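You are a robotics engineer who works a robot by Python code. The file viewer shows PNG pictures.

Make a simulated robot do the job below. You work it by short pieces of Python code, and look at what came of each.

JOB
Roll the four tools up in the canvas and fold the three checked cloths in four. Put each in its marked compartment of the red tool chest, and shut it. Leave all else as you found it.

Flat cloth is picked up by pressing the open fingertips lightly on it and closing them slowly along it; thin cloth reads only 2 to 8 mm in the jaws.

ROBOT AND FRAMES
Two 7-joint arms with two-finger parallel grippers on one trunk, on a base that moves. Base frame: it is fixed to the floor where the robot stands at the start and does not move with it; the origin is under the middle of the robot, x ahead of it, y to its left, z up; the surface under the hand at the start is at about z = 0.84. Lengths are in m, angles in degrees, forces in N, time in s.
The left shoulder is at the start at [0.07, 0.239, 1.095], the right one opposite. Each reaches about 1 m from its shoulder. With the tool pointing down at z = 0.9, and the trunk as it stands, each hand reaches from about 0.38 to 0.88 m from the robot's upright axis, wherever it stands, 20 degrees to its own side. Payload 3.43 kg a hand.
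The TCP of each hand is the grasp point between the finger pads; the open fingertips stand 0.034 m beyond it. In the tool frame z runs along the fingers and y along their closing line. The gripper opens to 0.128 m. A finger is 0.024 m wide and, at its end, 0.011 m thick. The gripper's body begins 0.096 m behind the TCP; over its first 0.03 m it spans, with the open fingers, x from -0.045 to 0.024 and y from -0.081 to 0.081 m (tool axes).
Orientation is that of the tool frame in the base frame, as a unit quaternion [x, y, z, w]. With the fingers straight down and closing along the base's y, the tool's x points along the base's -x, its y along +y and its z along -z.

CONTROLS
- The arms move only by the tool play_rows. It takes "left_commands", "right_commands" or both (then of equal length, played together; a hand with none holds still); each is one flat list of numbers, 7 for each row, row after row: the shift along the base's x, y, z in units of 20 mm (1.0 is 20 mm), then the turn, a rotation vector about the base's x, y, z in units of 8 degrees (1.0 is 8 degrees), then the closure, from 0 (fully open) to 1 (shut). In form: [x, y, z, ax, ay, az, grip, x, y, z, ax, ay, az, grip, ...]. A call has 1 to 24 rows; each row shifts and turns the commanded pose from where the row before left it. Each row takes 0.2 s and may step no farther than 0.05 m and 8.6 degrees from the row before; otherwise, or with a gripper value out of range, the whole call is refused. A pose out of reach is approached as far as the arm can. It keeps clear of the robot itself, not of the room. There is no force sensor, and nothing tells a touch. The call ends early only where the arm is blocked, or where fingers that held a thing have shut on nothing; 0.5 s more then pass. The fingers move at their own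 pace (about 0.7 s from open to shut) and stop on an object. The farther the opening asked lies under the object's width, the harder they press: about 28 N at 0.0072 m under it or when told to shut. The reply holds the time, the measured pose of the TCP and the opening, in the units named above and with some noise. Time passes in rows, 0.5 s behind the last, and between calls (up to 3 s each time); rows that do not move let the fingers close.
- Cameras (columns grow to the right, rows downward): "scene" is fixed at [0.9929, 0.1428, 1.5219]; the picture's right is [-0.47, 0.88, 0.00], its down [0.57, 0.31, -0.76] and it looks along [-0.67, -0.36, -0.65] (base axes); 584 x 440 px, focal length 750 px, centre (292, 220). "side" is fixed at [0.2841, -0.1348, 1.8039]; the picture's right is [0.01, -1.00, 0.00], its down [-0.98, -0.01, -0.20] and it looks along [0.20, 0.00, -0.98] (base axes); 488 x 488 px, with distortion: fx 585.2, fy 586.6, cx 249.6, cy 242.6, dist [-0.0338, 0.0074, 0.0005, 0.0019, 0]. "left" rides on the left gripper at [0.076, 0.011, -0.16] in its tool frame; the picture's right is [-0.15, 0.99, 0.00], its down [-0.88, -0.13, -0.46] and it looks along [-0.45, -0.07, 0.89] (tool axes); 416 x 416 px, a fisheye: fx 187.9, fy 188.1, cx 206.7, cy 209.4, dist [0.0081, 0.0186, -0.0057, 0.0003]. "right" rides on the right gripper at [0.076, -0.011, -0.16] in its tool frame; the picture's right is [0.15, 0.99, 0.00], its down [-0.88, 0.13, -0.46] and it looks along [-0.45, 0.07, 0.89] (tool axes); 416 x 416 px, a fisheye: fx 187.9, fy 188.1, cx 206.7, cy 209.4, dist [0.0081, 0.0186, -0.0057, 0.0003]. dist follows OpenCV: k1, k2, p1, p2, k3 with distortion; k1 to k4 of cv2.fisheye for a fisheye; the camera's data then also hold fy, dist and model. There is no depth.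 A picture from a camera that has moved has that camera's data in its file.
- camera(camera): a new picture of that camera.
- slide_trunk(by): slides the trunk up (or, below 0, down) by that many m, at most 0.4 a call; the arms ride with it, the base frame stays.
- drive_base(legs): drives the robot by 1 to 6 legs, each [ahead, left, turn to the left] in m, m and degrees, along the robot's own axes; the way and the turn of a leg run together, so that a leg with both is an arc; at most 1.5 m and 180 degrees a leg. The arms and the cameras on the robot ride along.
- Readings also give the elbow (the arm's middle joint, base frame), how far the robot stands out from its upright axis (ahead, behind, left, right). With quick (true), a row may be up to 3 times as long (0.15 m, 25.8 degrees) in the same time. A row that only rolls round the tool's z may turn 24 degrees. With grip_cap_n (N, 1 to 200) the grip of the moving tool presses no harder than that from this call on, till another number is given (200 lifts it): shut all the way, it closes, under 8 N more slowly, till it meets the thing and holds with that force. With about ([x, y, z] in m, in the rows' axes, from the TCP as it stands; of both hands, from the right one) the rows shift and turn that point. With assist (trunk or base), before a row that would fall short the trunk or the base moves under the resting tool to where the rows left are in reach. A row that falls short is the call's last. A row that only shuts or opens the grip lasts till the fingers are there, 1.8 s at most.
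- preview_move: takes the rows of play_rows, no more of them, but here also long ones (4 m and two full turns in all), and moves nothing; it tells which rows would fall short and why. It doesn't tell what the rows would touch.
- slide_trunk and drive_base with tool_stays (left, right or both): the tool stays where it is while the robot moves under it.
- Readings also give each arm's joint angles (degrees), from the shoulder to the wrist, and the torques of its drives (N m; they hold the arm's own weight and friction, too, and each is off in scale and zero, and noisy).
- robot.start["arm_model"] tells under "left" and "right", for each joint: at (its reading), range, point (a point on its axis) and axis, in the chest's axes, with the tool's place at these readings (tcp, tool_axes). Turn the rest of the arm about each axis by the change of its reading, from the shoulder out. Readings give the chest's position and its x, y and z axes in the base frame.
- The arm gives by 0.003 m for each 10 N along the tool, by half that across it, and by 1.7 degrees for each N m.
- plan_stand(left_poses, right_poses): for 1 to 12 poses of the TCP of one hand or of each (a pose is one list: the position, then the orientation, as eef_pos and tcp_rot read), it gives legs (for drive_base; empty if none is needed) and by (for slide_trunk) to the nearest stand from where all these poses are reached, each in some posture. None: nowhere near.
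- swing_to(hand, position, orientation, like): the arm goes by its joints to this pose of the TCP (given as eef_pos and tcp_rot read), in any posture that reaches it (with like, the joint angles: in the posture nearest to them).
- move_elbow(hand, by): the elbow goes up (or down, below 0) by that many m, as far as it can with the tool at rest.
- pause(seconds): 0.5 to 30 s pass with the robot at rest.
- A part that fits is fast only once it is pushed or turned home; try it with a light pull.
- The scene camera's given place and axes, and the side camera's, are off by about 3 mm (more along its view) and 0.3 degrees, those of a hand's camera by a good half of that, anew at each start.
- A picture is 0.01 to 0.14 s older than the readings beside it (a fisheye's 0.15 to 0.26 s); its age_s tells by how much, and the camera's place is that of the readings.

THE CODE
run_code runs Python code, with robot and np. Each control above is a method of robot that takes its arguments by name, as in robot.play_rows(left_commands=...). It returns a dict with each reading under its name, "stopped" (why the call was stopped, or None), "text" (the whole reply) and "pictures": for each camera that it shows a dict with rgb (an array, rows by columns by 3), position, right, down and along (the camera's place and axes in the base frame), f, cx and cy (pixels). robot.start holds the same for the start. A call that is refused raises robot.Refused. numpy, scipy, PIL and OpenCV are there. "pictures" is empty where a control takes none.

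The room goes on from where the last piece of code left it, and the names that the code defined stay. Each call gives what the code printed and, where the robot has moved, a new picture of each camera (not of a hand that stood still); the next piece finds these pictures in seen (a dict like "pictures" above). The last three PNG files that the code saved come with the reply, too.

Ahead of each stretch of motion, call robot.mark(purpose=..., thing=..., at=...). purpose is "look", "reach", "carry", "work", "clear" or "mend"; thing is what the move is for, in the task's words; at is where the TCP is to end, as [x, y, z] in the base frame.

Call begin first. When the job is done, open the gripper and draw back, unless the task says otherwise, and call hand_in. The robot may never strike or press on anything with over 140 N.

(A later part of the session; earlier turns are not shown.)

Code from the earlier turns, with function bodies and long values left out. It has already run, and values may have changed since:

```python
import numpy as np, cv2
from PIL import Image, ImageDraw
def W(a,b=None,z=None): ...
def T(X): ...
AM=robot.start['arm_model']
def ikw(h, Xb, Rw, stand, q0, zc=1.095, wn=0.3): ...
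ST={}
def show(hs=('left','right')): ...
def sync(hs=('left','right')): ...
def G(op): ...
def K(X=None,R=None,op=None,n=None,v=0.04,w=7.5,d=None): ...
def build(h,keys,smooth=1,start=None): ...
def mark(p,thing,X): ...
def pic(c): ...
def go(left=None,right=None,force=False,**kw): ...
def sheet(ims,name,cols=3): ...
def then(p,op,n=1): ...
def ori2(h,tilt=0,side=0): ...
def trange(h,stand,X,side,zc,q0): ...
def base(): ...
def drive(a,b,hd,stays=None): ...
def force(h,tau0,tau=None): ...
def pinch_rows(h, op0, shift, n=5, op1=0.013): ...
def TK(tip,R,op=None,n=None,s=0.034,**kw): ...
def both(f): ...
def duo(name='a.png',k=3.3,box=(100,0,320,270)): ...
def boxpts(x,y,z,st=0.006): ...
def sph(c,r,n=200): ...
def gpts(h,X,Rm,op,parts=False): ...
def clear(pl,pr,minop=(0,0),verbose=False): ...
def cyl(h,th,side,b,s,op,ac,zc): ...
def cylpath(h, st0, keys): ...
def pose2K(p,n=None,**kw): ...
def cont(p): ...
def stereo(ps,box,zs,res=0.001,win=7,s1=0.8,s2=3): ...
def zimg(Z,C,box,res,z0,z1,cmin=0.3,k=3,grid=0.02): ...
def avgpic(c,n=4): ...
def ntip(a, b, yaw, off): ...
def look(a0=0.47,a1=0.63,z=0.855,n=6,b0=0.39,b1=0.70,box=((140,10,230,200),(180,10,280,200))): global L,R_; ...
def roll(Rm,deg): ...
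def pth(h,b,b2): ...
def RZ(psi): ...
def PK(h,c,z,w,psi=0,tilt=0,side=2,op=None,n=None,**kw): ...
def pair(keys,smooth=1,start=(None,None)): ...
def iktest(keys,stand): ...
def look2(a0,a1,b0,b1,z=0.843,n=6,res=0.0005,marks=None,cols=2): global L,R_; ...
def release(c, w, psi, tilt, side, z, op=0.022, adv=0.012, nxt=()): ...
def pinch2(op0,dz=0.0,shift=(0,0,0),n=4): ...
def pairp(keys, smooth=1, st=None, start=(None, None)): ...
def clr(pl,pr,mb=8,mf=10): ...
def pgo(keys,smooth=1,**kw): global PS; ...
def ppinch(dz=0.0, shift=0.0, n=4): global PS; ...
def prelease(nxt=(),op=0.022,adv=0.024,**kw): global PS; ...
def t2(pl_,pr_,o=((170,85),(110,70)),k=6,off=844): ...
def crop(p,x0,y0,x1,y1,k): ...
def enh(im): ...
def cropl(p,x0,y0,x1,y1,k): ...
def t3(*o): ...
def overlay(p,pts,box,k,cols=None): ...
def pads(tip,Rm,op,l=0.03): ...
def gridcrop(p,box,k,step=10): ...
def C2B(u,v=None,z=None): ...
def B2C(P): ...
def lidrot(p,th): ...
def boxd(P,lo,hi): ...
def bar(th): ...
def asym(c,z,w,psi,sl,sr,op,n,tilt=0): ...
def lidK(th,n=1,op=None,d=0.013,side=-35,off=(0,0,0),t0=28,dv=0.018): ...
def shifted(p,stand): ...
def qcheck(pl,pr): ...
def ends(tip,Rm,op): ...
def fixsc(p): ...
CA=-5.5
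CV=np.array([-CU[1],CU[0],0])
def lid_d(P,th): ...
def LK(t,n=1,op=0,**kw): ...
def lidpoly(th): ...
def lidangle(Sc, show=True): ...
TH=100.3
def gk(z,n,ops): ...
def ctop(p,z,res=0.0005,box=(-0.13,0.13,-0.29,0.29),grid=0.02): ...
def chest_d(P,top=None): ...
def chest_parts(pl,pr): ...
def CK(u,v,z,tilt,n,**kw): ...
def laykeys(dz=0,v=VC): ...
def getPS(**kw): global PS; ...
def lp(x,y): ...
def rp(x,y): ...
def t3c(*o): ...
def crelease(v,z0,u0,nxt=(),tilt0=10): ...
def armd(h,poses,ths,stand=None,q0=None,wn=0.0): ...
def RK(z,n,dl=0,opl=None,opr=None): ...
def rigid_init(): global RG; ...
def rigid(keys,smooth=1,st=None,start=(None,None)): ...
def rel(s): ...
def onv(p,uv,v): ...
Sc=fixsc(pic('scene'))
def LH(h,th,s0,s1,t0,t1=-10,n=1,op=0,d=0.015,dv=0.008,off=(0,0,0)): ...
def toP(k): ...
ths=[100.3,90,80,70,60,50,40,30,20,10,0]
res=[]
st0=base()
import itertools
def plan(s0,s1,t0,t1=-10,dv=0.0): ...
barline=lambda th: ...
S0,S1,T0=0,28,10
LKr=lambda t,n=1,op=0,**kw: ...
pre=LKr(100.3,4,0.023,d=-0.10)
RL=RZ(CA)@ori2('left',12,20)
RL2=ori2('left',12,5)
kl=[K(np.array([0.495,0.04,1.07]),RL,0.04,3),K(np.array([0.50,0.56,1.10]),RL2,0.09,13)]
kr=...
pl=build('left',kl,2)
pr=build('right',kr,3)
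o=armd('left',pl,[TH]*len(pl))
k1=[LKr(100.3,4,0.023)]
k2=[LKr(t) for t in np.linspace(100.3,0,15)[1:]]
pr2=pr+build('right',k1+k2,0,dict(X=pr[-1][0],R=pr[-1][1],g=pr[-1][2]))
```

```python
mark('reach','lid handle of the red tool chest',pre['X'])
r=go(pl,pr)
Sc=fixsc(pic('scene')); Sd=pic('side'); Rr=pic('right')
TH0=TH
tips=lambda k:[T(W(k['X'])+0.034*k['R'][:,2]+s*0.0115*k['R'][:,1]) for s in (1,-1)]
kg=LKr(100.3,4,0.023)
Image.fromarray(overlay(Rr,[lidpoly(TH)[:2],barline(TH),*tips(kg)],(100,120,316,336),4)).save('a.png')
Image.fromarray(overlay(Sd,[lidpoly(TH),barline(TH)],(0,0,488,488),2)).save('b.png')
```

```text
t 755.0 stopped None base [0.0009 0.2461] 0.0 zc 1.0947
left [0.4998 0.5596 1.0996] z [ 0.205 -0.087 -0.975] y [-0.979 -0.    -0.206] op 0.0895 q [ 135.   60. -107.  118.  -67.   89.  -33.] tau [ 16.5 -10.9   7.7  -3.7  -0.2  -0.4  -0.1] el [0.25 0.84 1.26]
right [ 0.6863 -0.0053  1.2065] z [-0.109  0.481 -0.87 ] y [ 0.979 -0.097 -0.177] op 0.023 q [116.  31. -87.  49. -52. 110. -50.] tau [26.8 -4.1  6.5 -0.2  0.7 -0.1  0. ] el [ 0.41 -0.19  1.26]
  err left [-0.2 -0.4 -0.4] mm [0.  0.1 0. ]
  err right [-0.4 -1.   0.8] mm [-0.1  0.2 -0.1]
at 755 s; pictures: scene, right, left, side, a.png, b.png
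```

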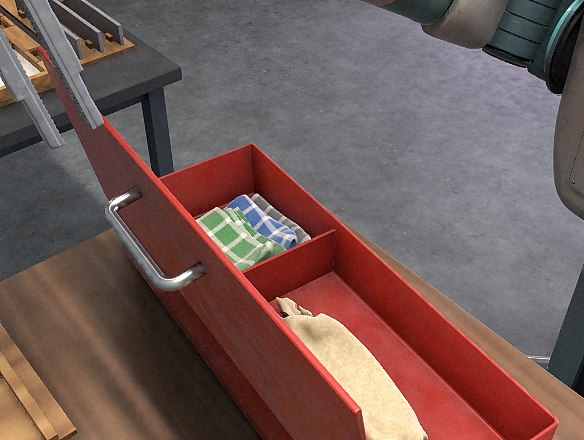

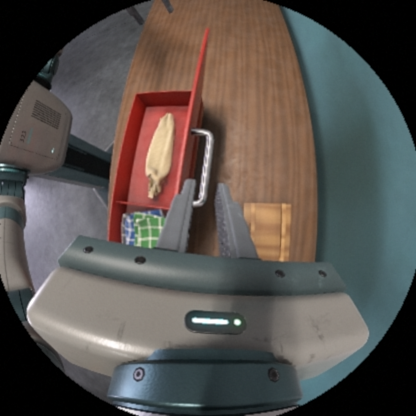

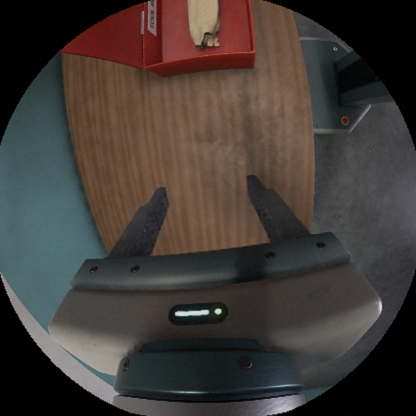

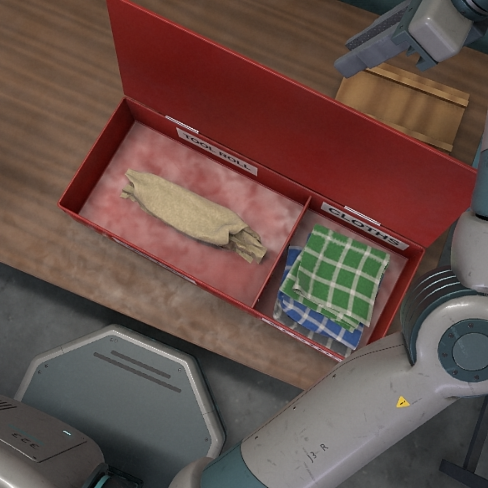

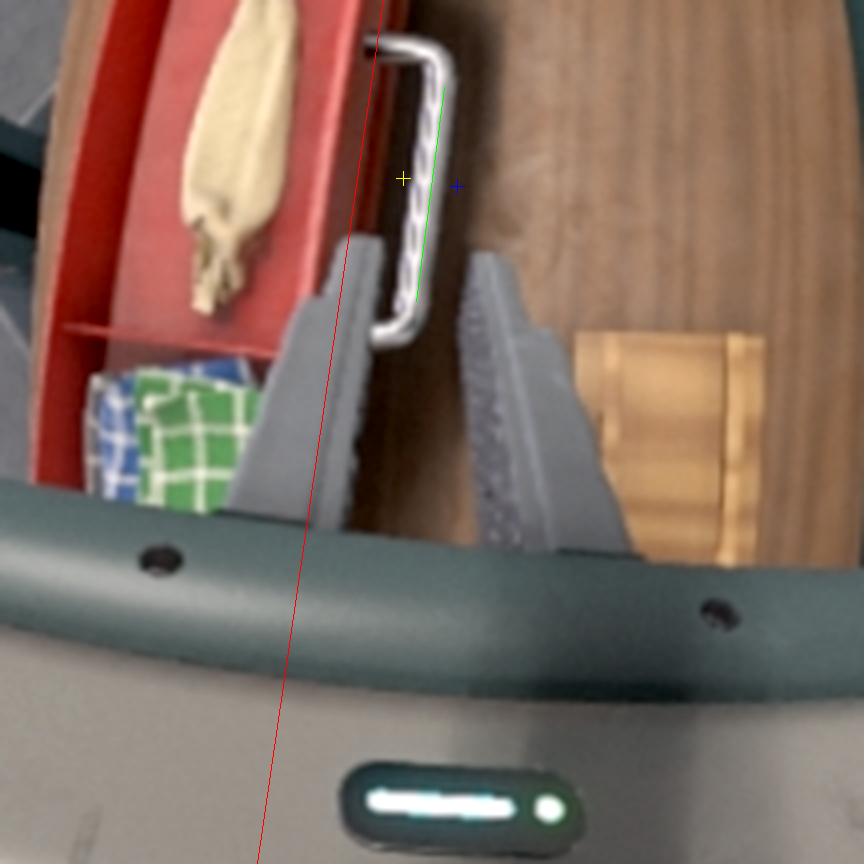

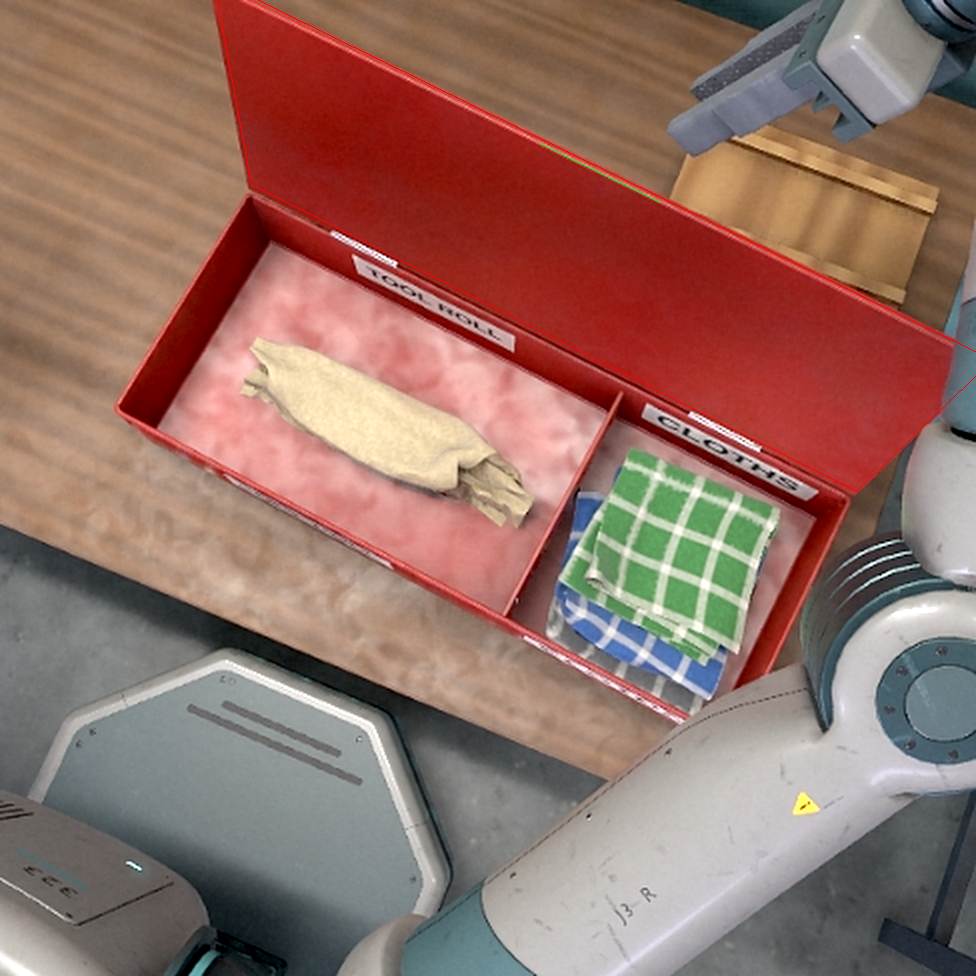

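```python
kg=LKr(100.3,5,0.023,off=(-0.001,0,0))
p=build('right',[kg],1)
o=armd('right',p,[TH]*len(p)); print(o[:,:5].round(0))
mark('reach','lid handle of the red tool chest',kg['X'])
p=p+build('right',[dict(kg,op=0,n=1)],0,dict(X=p[-1][0],R=p[-1][1],g=p[-1][2]))
r=go(None,p,grip_cap_n=200)
Sc=fixsc(pic('scene')); Rr=pic('right')
Image.fromarray(overlay(Sc,[lidpoly(TH),barline(TH)],(0,0,584,440),2)).save('a.png')
```

```text
[[100.  21. 118. 133.   0.]
 [100.  12.  98. 121.   0.]
 [100.   9.  78. 110.   0.]
 [100.   6.  58.  98.   0.]
 [100.   6.  39.  84.   0.]
 [100.   6.  30.  77.   0.]]
t 757.1 stopped None base [0.0009 0.2461] 0.0 zc 1.0938
right [0.6726 0.0502 1.1066] z [-0.108  0.479 -0.871] y [ 0.979 -0.103 -0.177] op 0.0118 q [109.  37. -88.  70. -53.  94. -41.] tau [25.3 -3.7  8.   0.3  0.7  0.1 -0.2] el [ 0.41 -0.22  1.21]
  err right [-0.8 -0.9  0.9] mm [-0.3  0.2 -0.4]
at 757 s; pictures: scene, right, side, a.png
```

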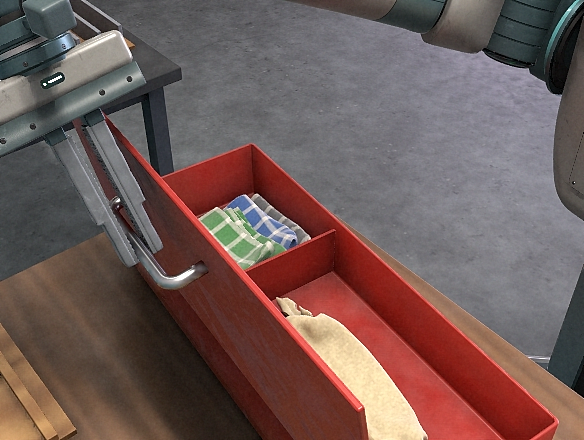

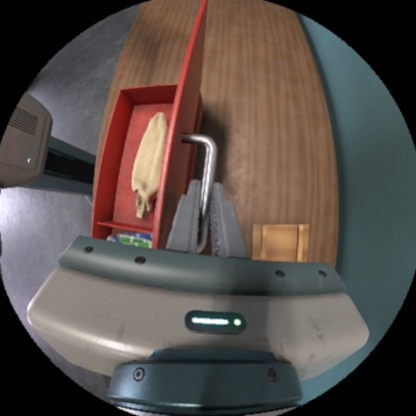

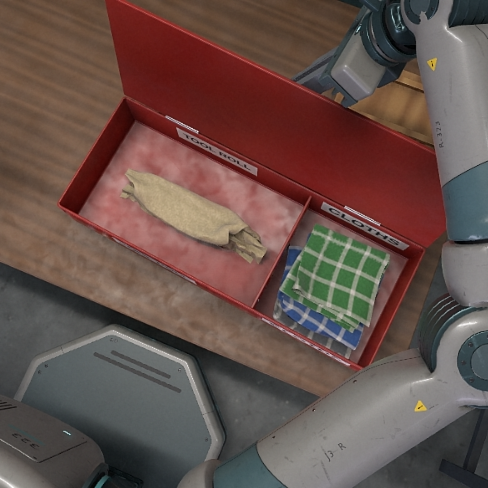

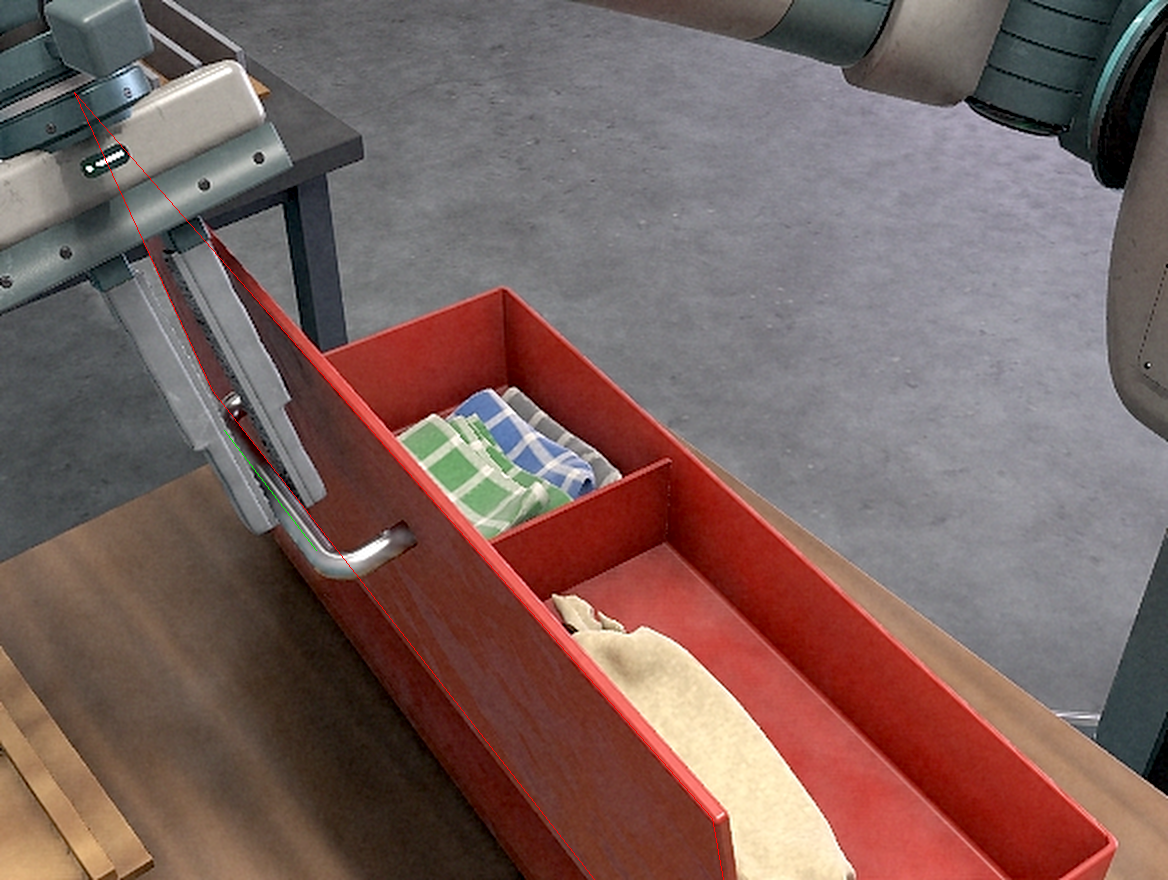

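```python
S0,S1,T0=8,28,11
tt=[97,91,84,77,70,63,56,49,43,40]
kk=[LKr(t,off=(-0.001,0,0)) for t in tt]
t2=[37,31,25,19,14,9,5.5,3,1.2,0]
k3=[LKr(t,off=(-0.001,0,0)) for t in t2]
pall=build('right',kk+k3,0)
o=armd('right',pall,tt+t2); print(o.round(0)); print(qcheck(None,pall))
assert qcheck(None,pall)=='OK' and o[:,1:4].min()>5
mark('work','shut the lid of the red tool chest',k3[-1]['X'])
r=go(None,pall[:len(tt)])
Sc=fixsc(pic('scene')); Sd=pic('side')
Image.fromarray(overlay(Sc,[lidpoly(40),barline(40)],(0,0,584,440),2)).save('a.png')
```

```text
[[  97.   12.   32.   80.    0.  408. -225. 1214.  109.   37.  -88.   72.  -54.   93.  -41.]
 [  91.   13.   37.   85.    0.  396. -239. 1220.  110.   39.  -88.   79.  -56.   91.  -38.]
 [  84.   14.   45.   86.    0.  385. -250. 1225.  112.   41.  -89.   84.  -56.   90.  -35.]
 [  77.   14.   52.   87.    0.  375. -259. 1230.  113.   43.  -89.   90.  -57.   89.  -32.]
 [  70.   12.   59.   89.    0.  366. -267. 1234.  114.   44.  -89.   95.  -58.   88.  -29.]
 [  63.   12.   66.   95.    0.  358. -275. 1237.  115.   45.  -89.  100.  -59.   87.  -26.]
 [  56.   11.   74.  103.    0.  351. -281. 1239.  116.   47.  -89.  105.  -60.   86.  -22.]
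 [  49.   11.   81.  114.    0.  345. -286. 1240.  117.   48.  -90.  110.  -61.   85.  -19.]
 [  43.   11.   88.  126.    0.  340. -290. 1241.  118.   48.  -90.  114.  -63.   84.  -16.]
 [  40.   11.   91.  132.    0.  339. -291. 1241.  118.   48.  -90.  116.  -64.   83.  -15.]
 [  37.   11.   95.  139.    0.  337. -293. 1241.  118.   49.  -91.  118.  -64.   83.  -13.]
 [  31.   11.  101.  154.    0.  336. -294. 1241.  118.   49.  -91.  122.  -66.   82.  -11.]
 [  25.   12.  108.  170.    0.  335. -295. 1241.  118.   49.  -92.  126.  -68.   81.   -8.]
 [  19.   12.  115.  186.    0.  336. -294. 1240.  118.   49.  -93.  129.  -70.   80.   -4.]
 [  14.   13.  120.  200.    0.  339. -292. 1239.  118.   49.  -94.  132.  -73.   80.   -2.]
 [   9.   14.  126.  214.    0.  342. -290. 1237.  117.   48.  -94.  134.  -75.   79.    1.]
 [   6.   15.  129.  218.    0.  345. -288. 1236.  117.   48.  -95.  136.  -77.   79.    3.]
 [   3.   15.  132.  221.    0.  347. -286. 1234.  117.   48.  -96.  137.  -78.   79.    4.]
 [   1.   16.  134.  222.    0.  349. -285. 1233.  116.   47.  -96.  138.  -79.   79.    5.]
 [   0.   16.  135.  223.    0.  351. -284. 1232.  116.   47.  -96.  138.  -80.   79.    5.]]
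OK
t 759.6 stopped None base [0.0009 0.2461] 0.0 zc 1.0951
right [0.4993 0.0715 1.0866] z [ 0.092  0.269 -0.959] y [ 0.992 -0.104  0.066] op 0.0118 q [118.  49. -89. 118. -64.  84. -14.] tau [20.4 -5.3  9.5 -2.9  0.6  0.5 -0.2] el [ 0.34 -0.29  1.24]
  err right [-0.3 -0.  -0.3] mm [ 0.1  0.1 -0.5]
at 760 s; pictures: scene, right, side, a.png
```

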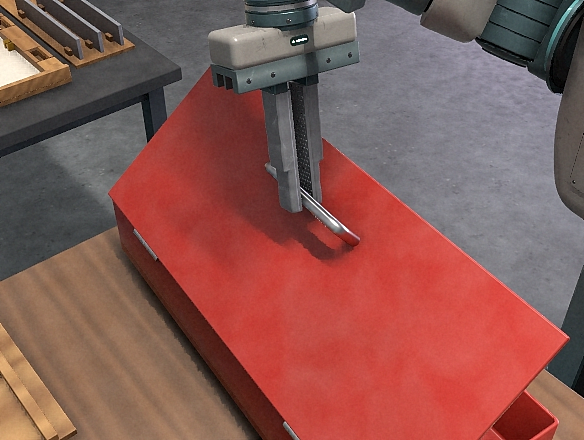

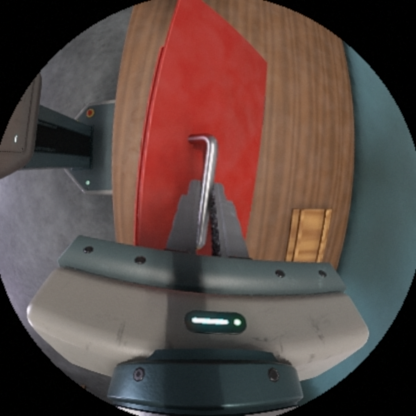

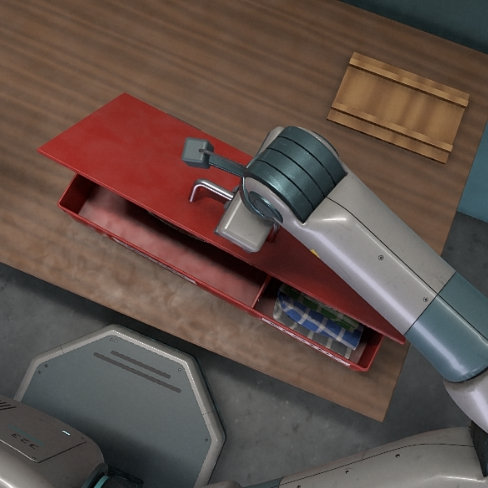

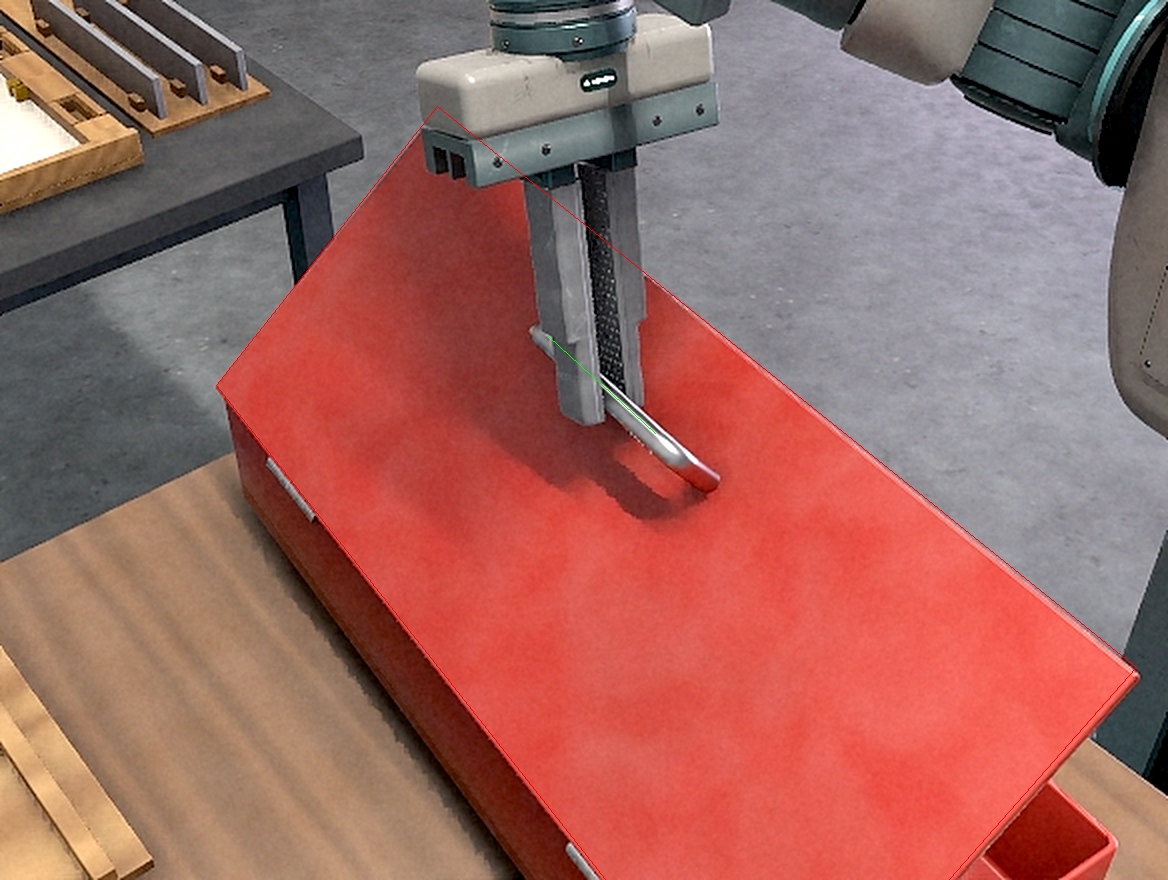

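```python
p=pall[len(tt):]
kend=LKr(0,off=(-0.001,0,-0.0015))
p=p+[toP(kend)]
mark('work','shut the lid of the red tool chest',kend['X'])
r=go(None,p)
Sc=fixsc(pic('scene')); Sd=pic('side')
Image.fromarray(overlay(Sc,[lidpoly(0),barline(0)],(0,0,584,440),2)).save('a.png')
Image.fromarray(overlay(Sd,[lidpoly(0),barline(0)],(0,0,488,488),2)).save('b.png')
```

```text
t 762.0 stopped None base [0.0009 0.2462] 0.0 zc 1.0953
right [0.4346 0.0807 0.9923] z [ 0.205  0.127 -0.97 ] y [ 0.976 -0.099  0.193] op 0.0118 q [117.  48. -96. 139. -80.  79.   6.] tau [14.1 -4.5  3.6  0.4  1.6  0.6  0.1] el [ 0.35 -0.29  1.23]
  err right [0.6 0.2 4.8] mm [ 0.4 -0.2 -0.2]
at 762 s; pictures: scene, right, side, a.png, b.png
```

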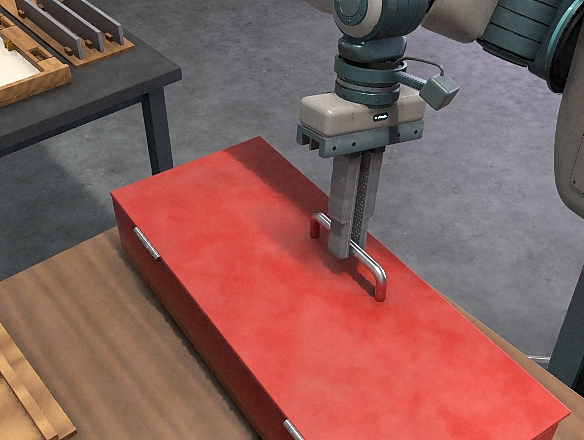

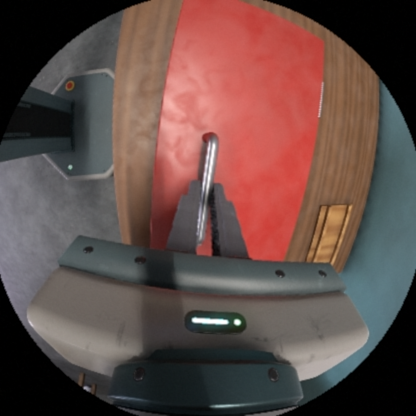

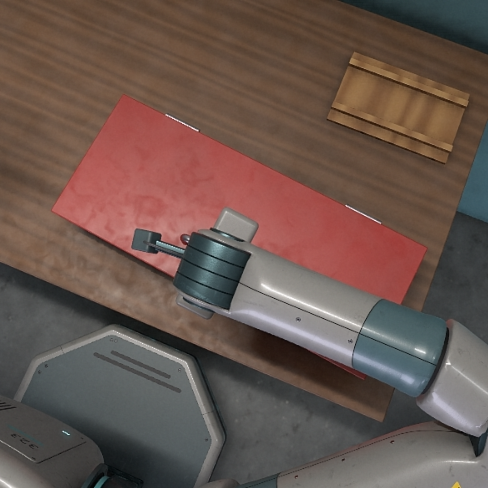

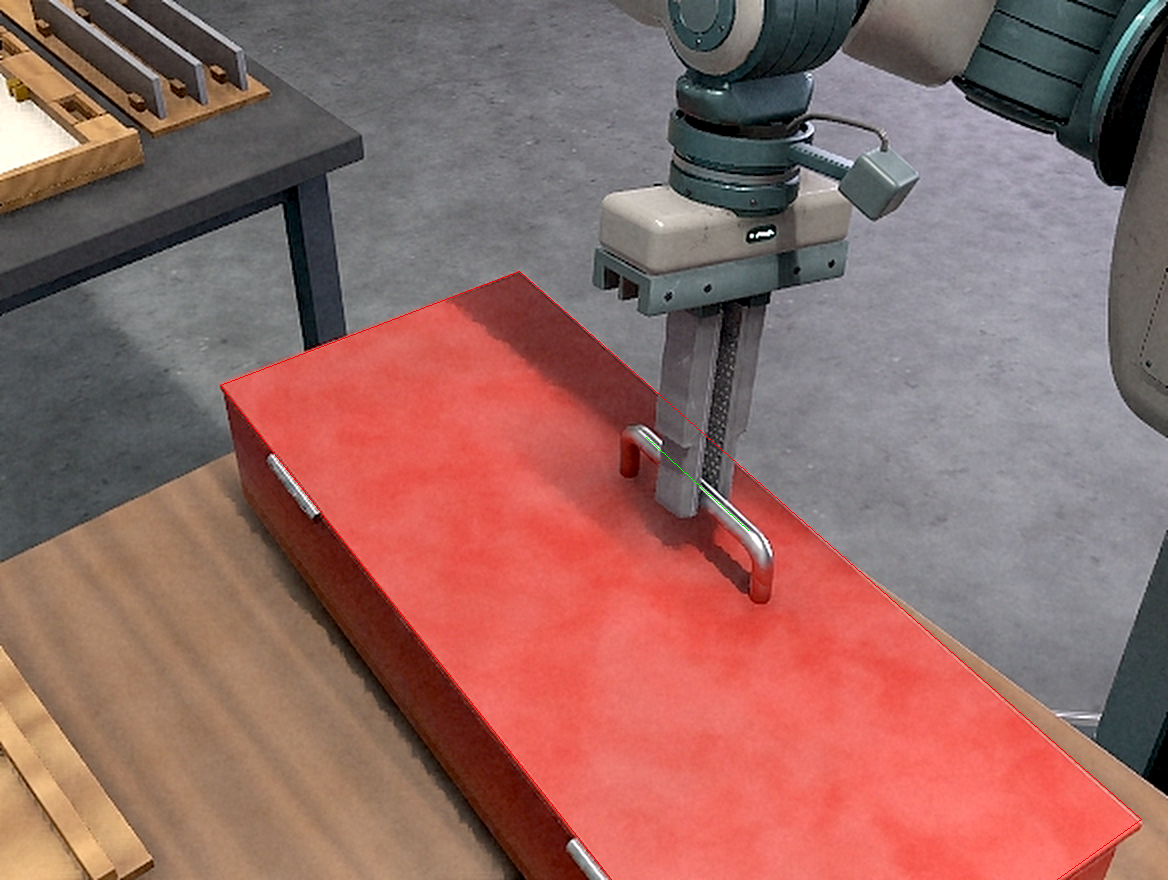

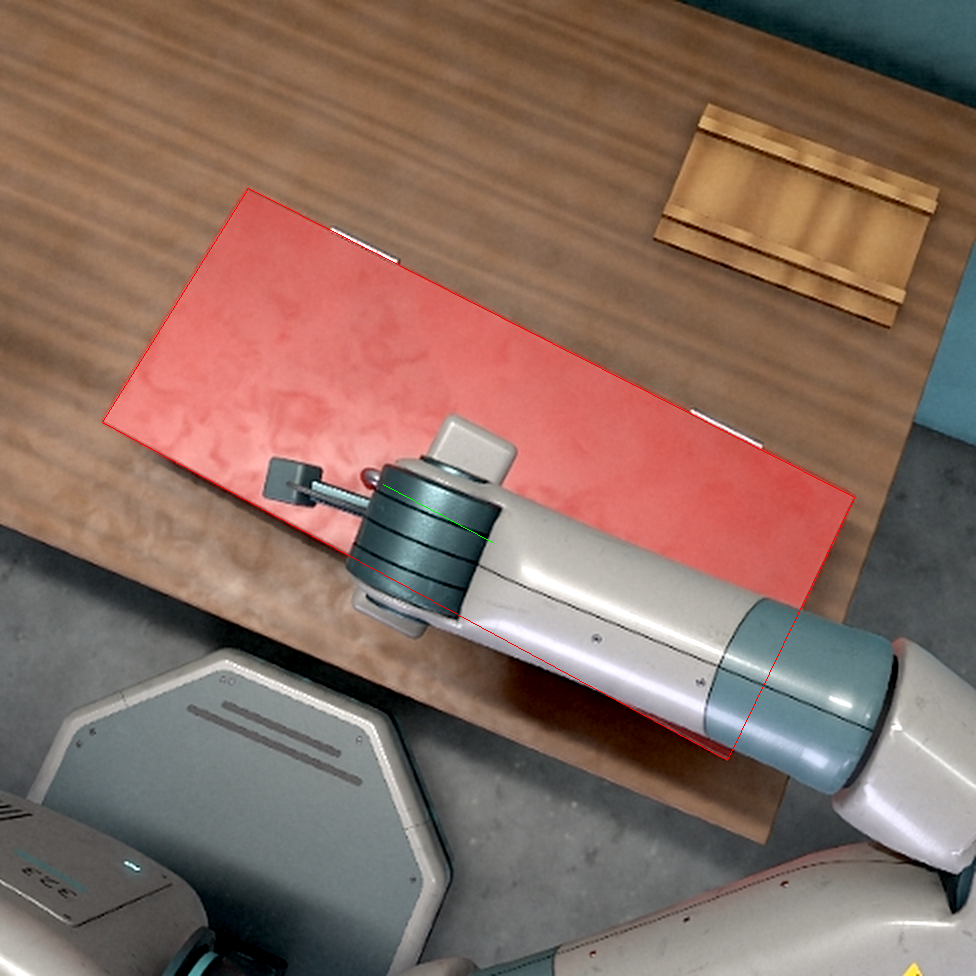

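```python
P0=robot.start['pictures']
A=avgpic('scene') if 'avgpic' in globals() else pic('scene')
S0p=P0['scene']['rgb']
def cr(im,b,k): return cv2.resize(np.ascontiguousarray(im[b[1]:b[3],b[0]:b[2]]),None,fx=k,fy=k,interpolation=cv2.INTER_CUBIC)
b1=(514,380,584,440); b2=(225,115,295,175); b3=(90,170,160,230)
a=A['rgb'].astype(np.uint8)
sheet([cr(S0p,b,6) for b in (b1,b2,b3)]+[cr(a,b,6) for b in (b1,b2,b3)],'a.png',3)
sheet([P0['scene']['rgb'],P0['side']['rgb']],'b.png',2)
```

```text
at 762 s; pictures: a.png, b.png
```

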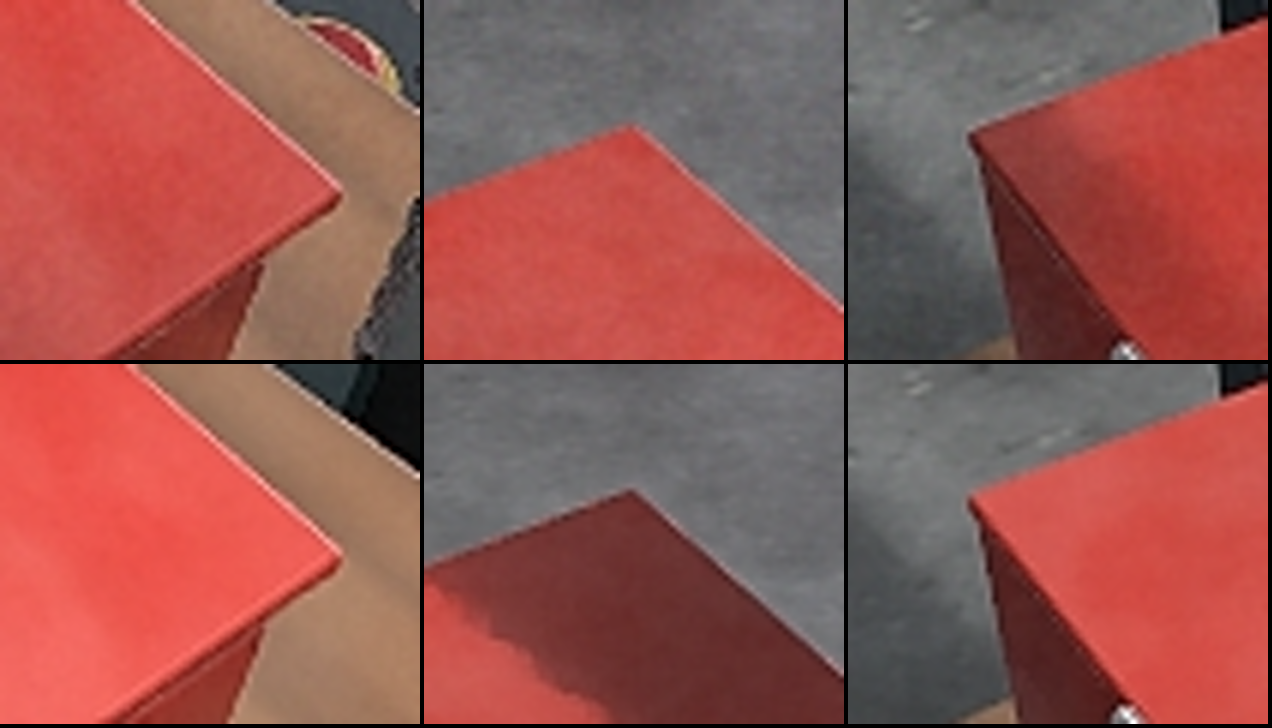

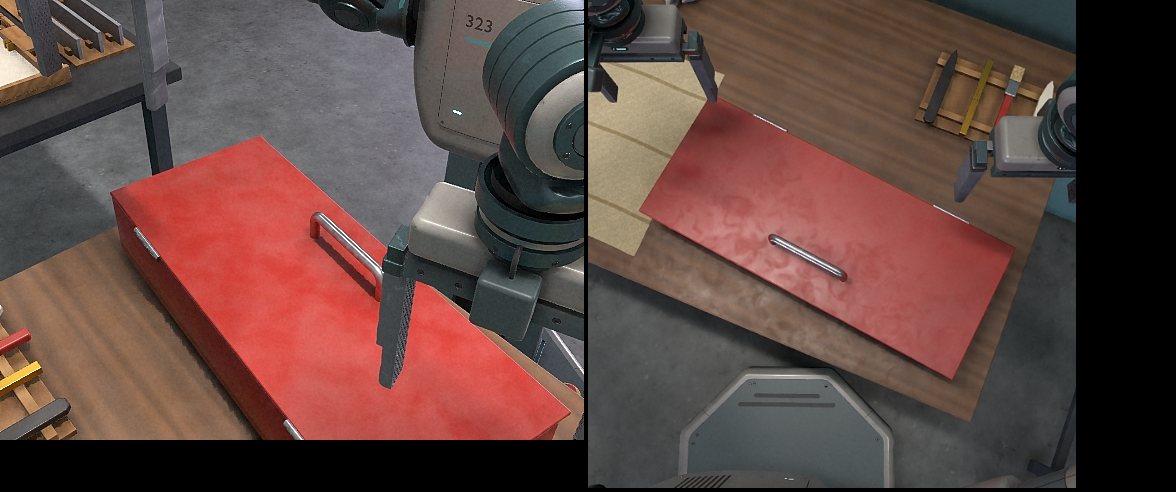

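```python
TH=0
kA=LKr(0,1,0.04,off=(-0.001,0,0.003))
kB=LKr(0,2,0.06,d=-0.045,off=(-0.001,0,0.003))
kC=K(np.array([0.47,-0.04,1.16]),None,0.128,5)
pA=build('right',[kA,dict(kA,n=1)],0)
pB=build('right',[kB,kC],1,dict(X=pA[-1][0],R=pA[-1][1],g=pA[-1][2]))
p=pA+pB
o=armd('right',p,[0]*len(p)); print(o[:,:5].round(0).T)
mark('clear','red tool chest',kC['X'])
r=go(None,p)
show()
A=avgpic('scene'); a=A['rgb'].astype(np.uint8)
sheet([cr(S0p,b,6) for b in (b1,b2,b3)]+[cr(a,b,6) for b in (b1,b2,b3)],'a.png',3)
Image.fromarray(overlay(pic('side'),[lidpoly(0),barline(0)],(0,0,488,488),2)).save('b.png')
Image.fromarray(pic('left')['rgb']).resize((832,832),Image.LANCZOS).save('c.png')
```

```text
[[  0.   0.   0.   0.   0.   0.   0.   0.   0.   0.]
 [ 16.  16.  30.  58.  82. 103. 124. 144. 165. 176.]
 [138. 138. 153. 183. 207. 226. 247. 268. 290. 301.]
 [226. 226. 241. 267. 279. 286. 292. 298. 303. 305.]
 [  0.   0.   0.   0.   0.   0.   0.   0.   0.   0.]]
t 765.0 stopped None base [0.0009 0.2461] 0.0 zc 1.0948
right [ 0.469  -0.0411  1.1603] z [ 0.202  0.117 -0.972] y [ 0.977 -0.096  0.192] op 0.1279 q [129.  58. -88. 117. -62.  99. -22.] tau [15.6 -9.9  7.3 -4.2  0.  -0.2  0. ] el [ 0.26 -0.34  1.25]
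  err right [-1.  -1.1  0.3] mm [-0.2 -0.  -0.1]
t 765.0 stopped None base [0.0009 0.2461] 0.0 zc 1.0948
left [0.4997 0.5591 1.0997] z [ 0.205 -0.087 -0.975] y [-0.979 -0.    -0.206] op 0.0895 q [ 135.   60. -107.  118.  -68.   89.  -33.] tau [16.3 -9.2  7.9 -3.  -0.1 -0.3 -0.1] el [0.25 0.84 1.26]
right [ 0.469  -0.0411  1.1603] z [ 0.202  0.117 -0.972] y [ 0.977 -0.096  0.192] op 0.1279 q [129.  58. -88. 117. -62.  99. -22.] tau [15.6 -9.9  7.3 -4.2  0.  -0.2  0. ] el [ 0.26 -0.34  1.25]
at 765 s; pictures: scene, right, side, a.png, b.png, c.png
```

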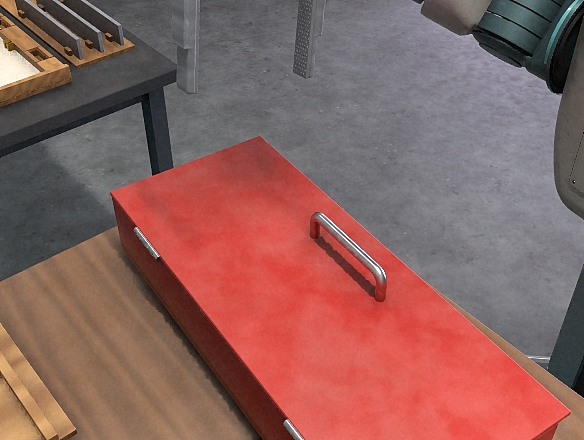

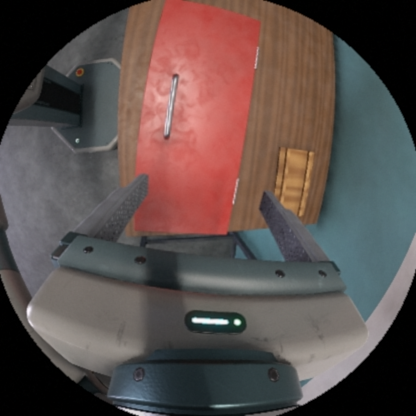

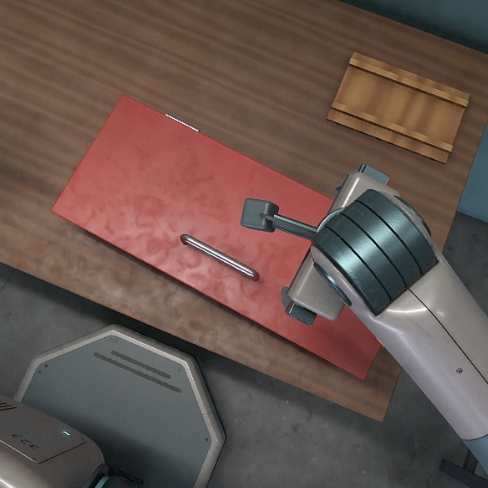

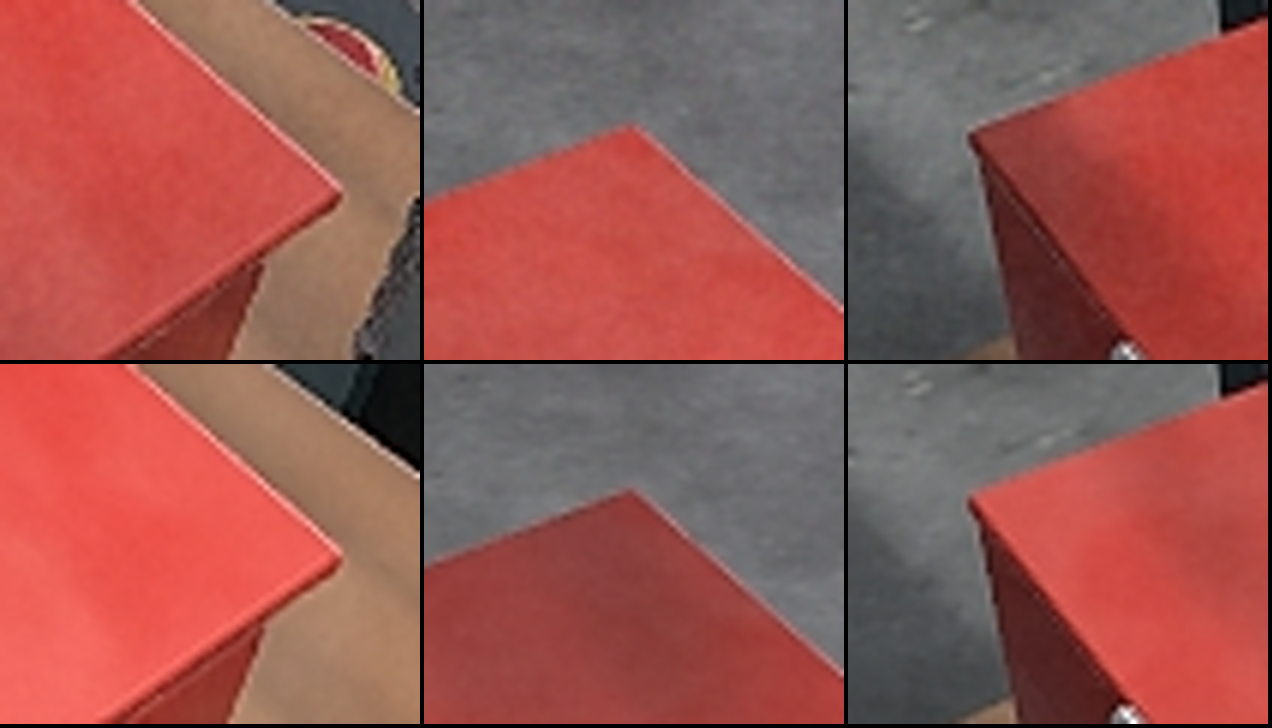

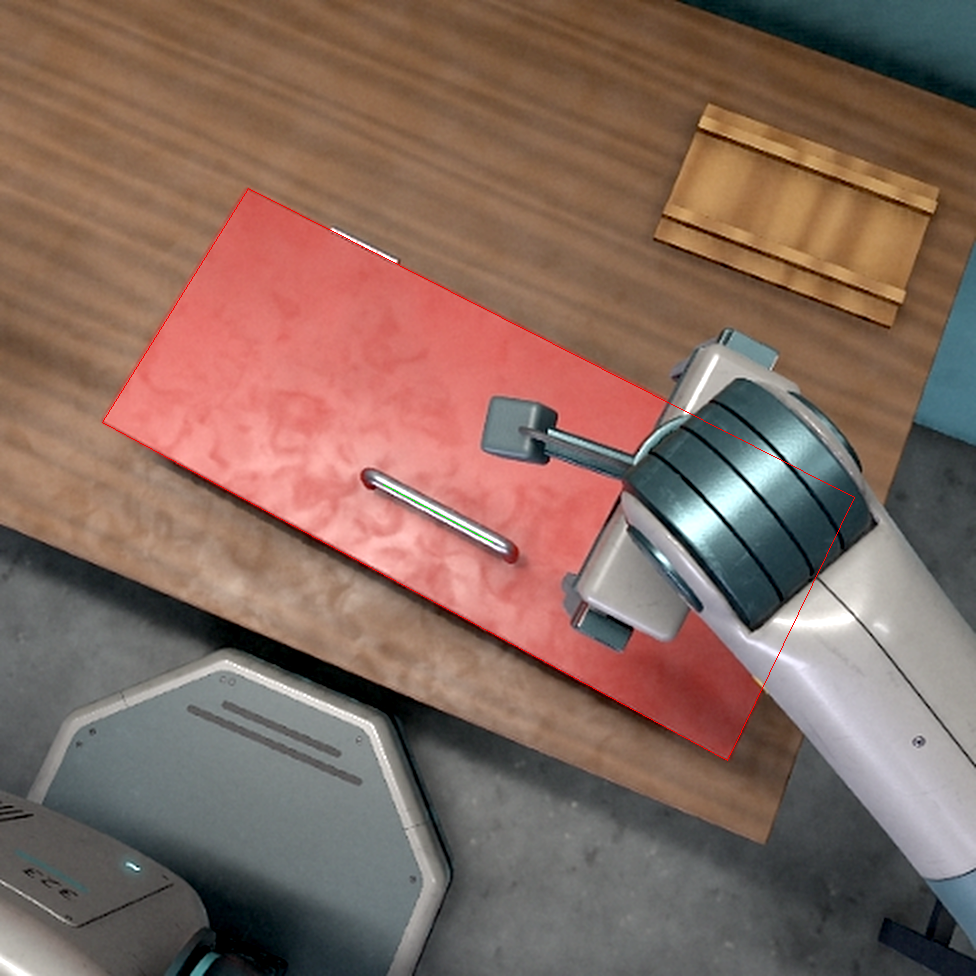

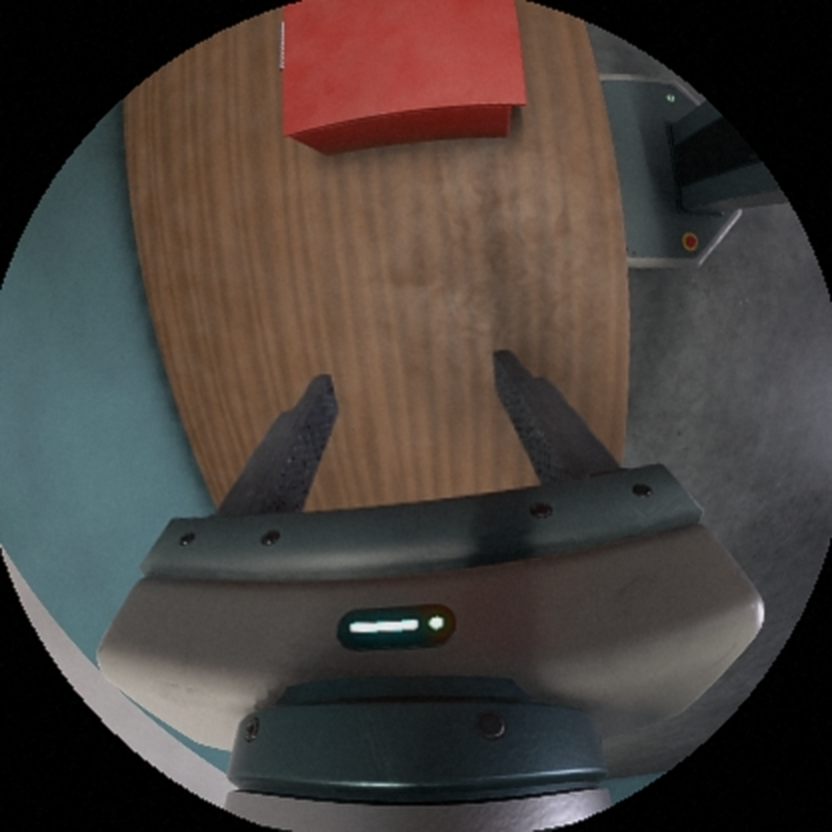

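Request:
hand_in()

```text
Handed in.
```

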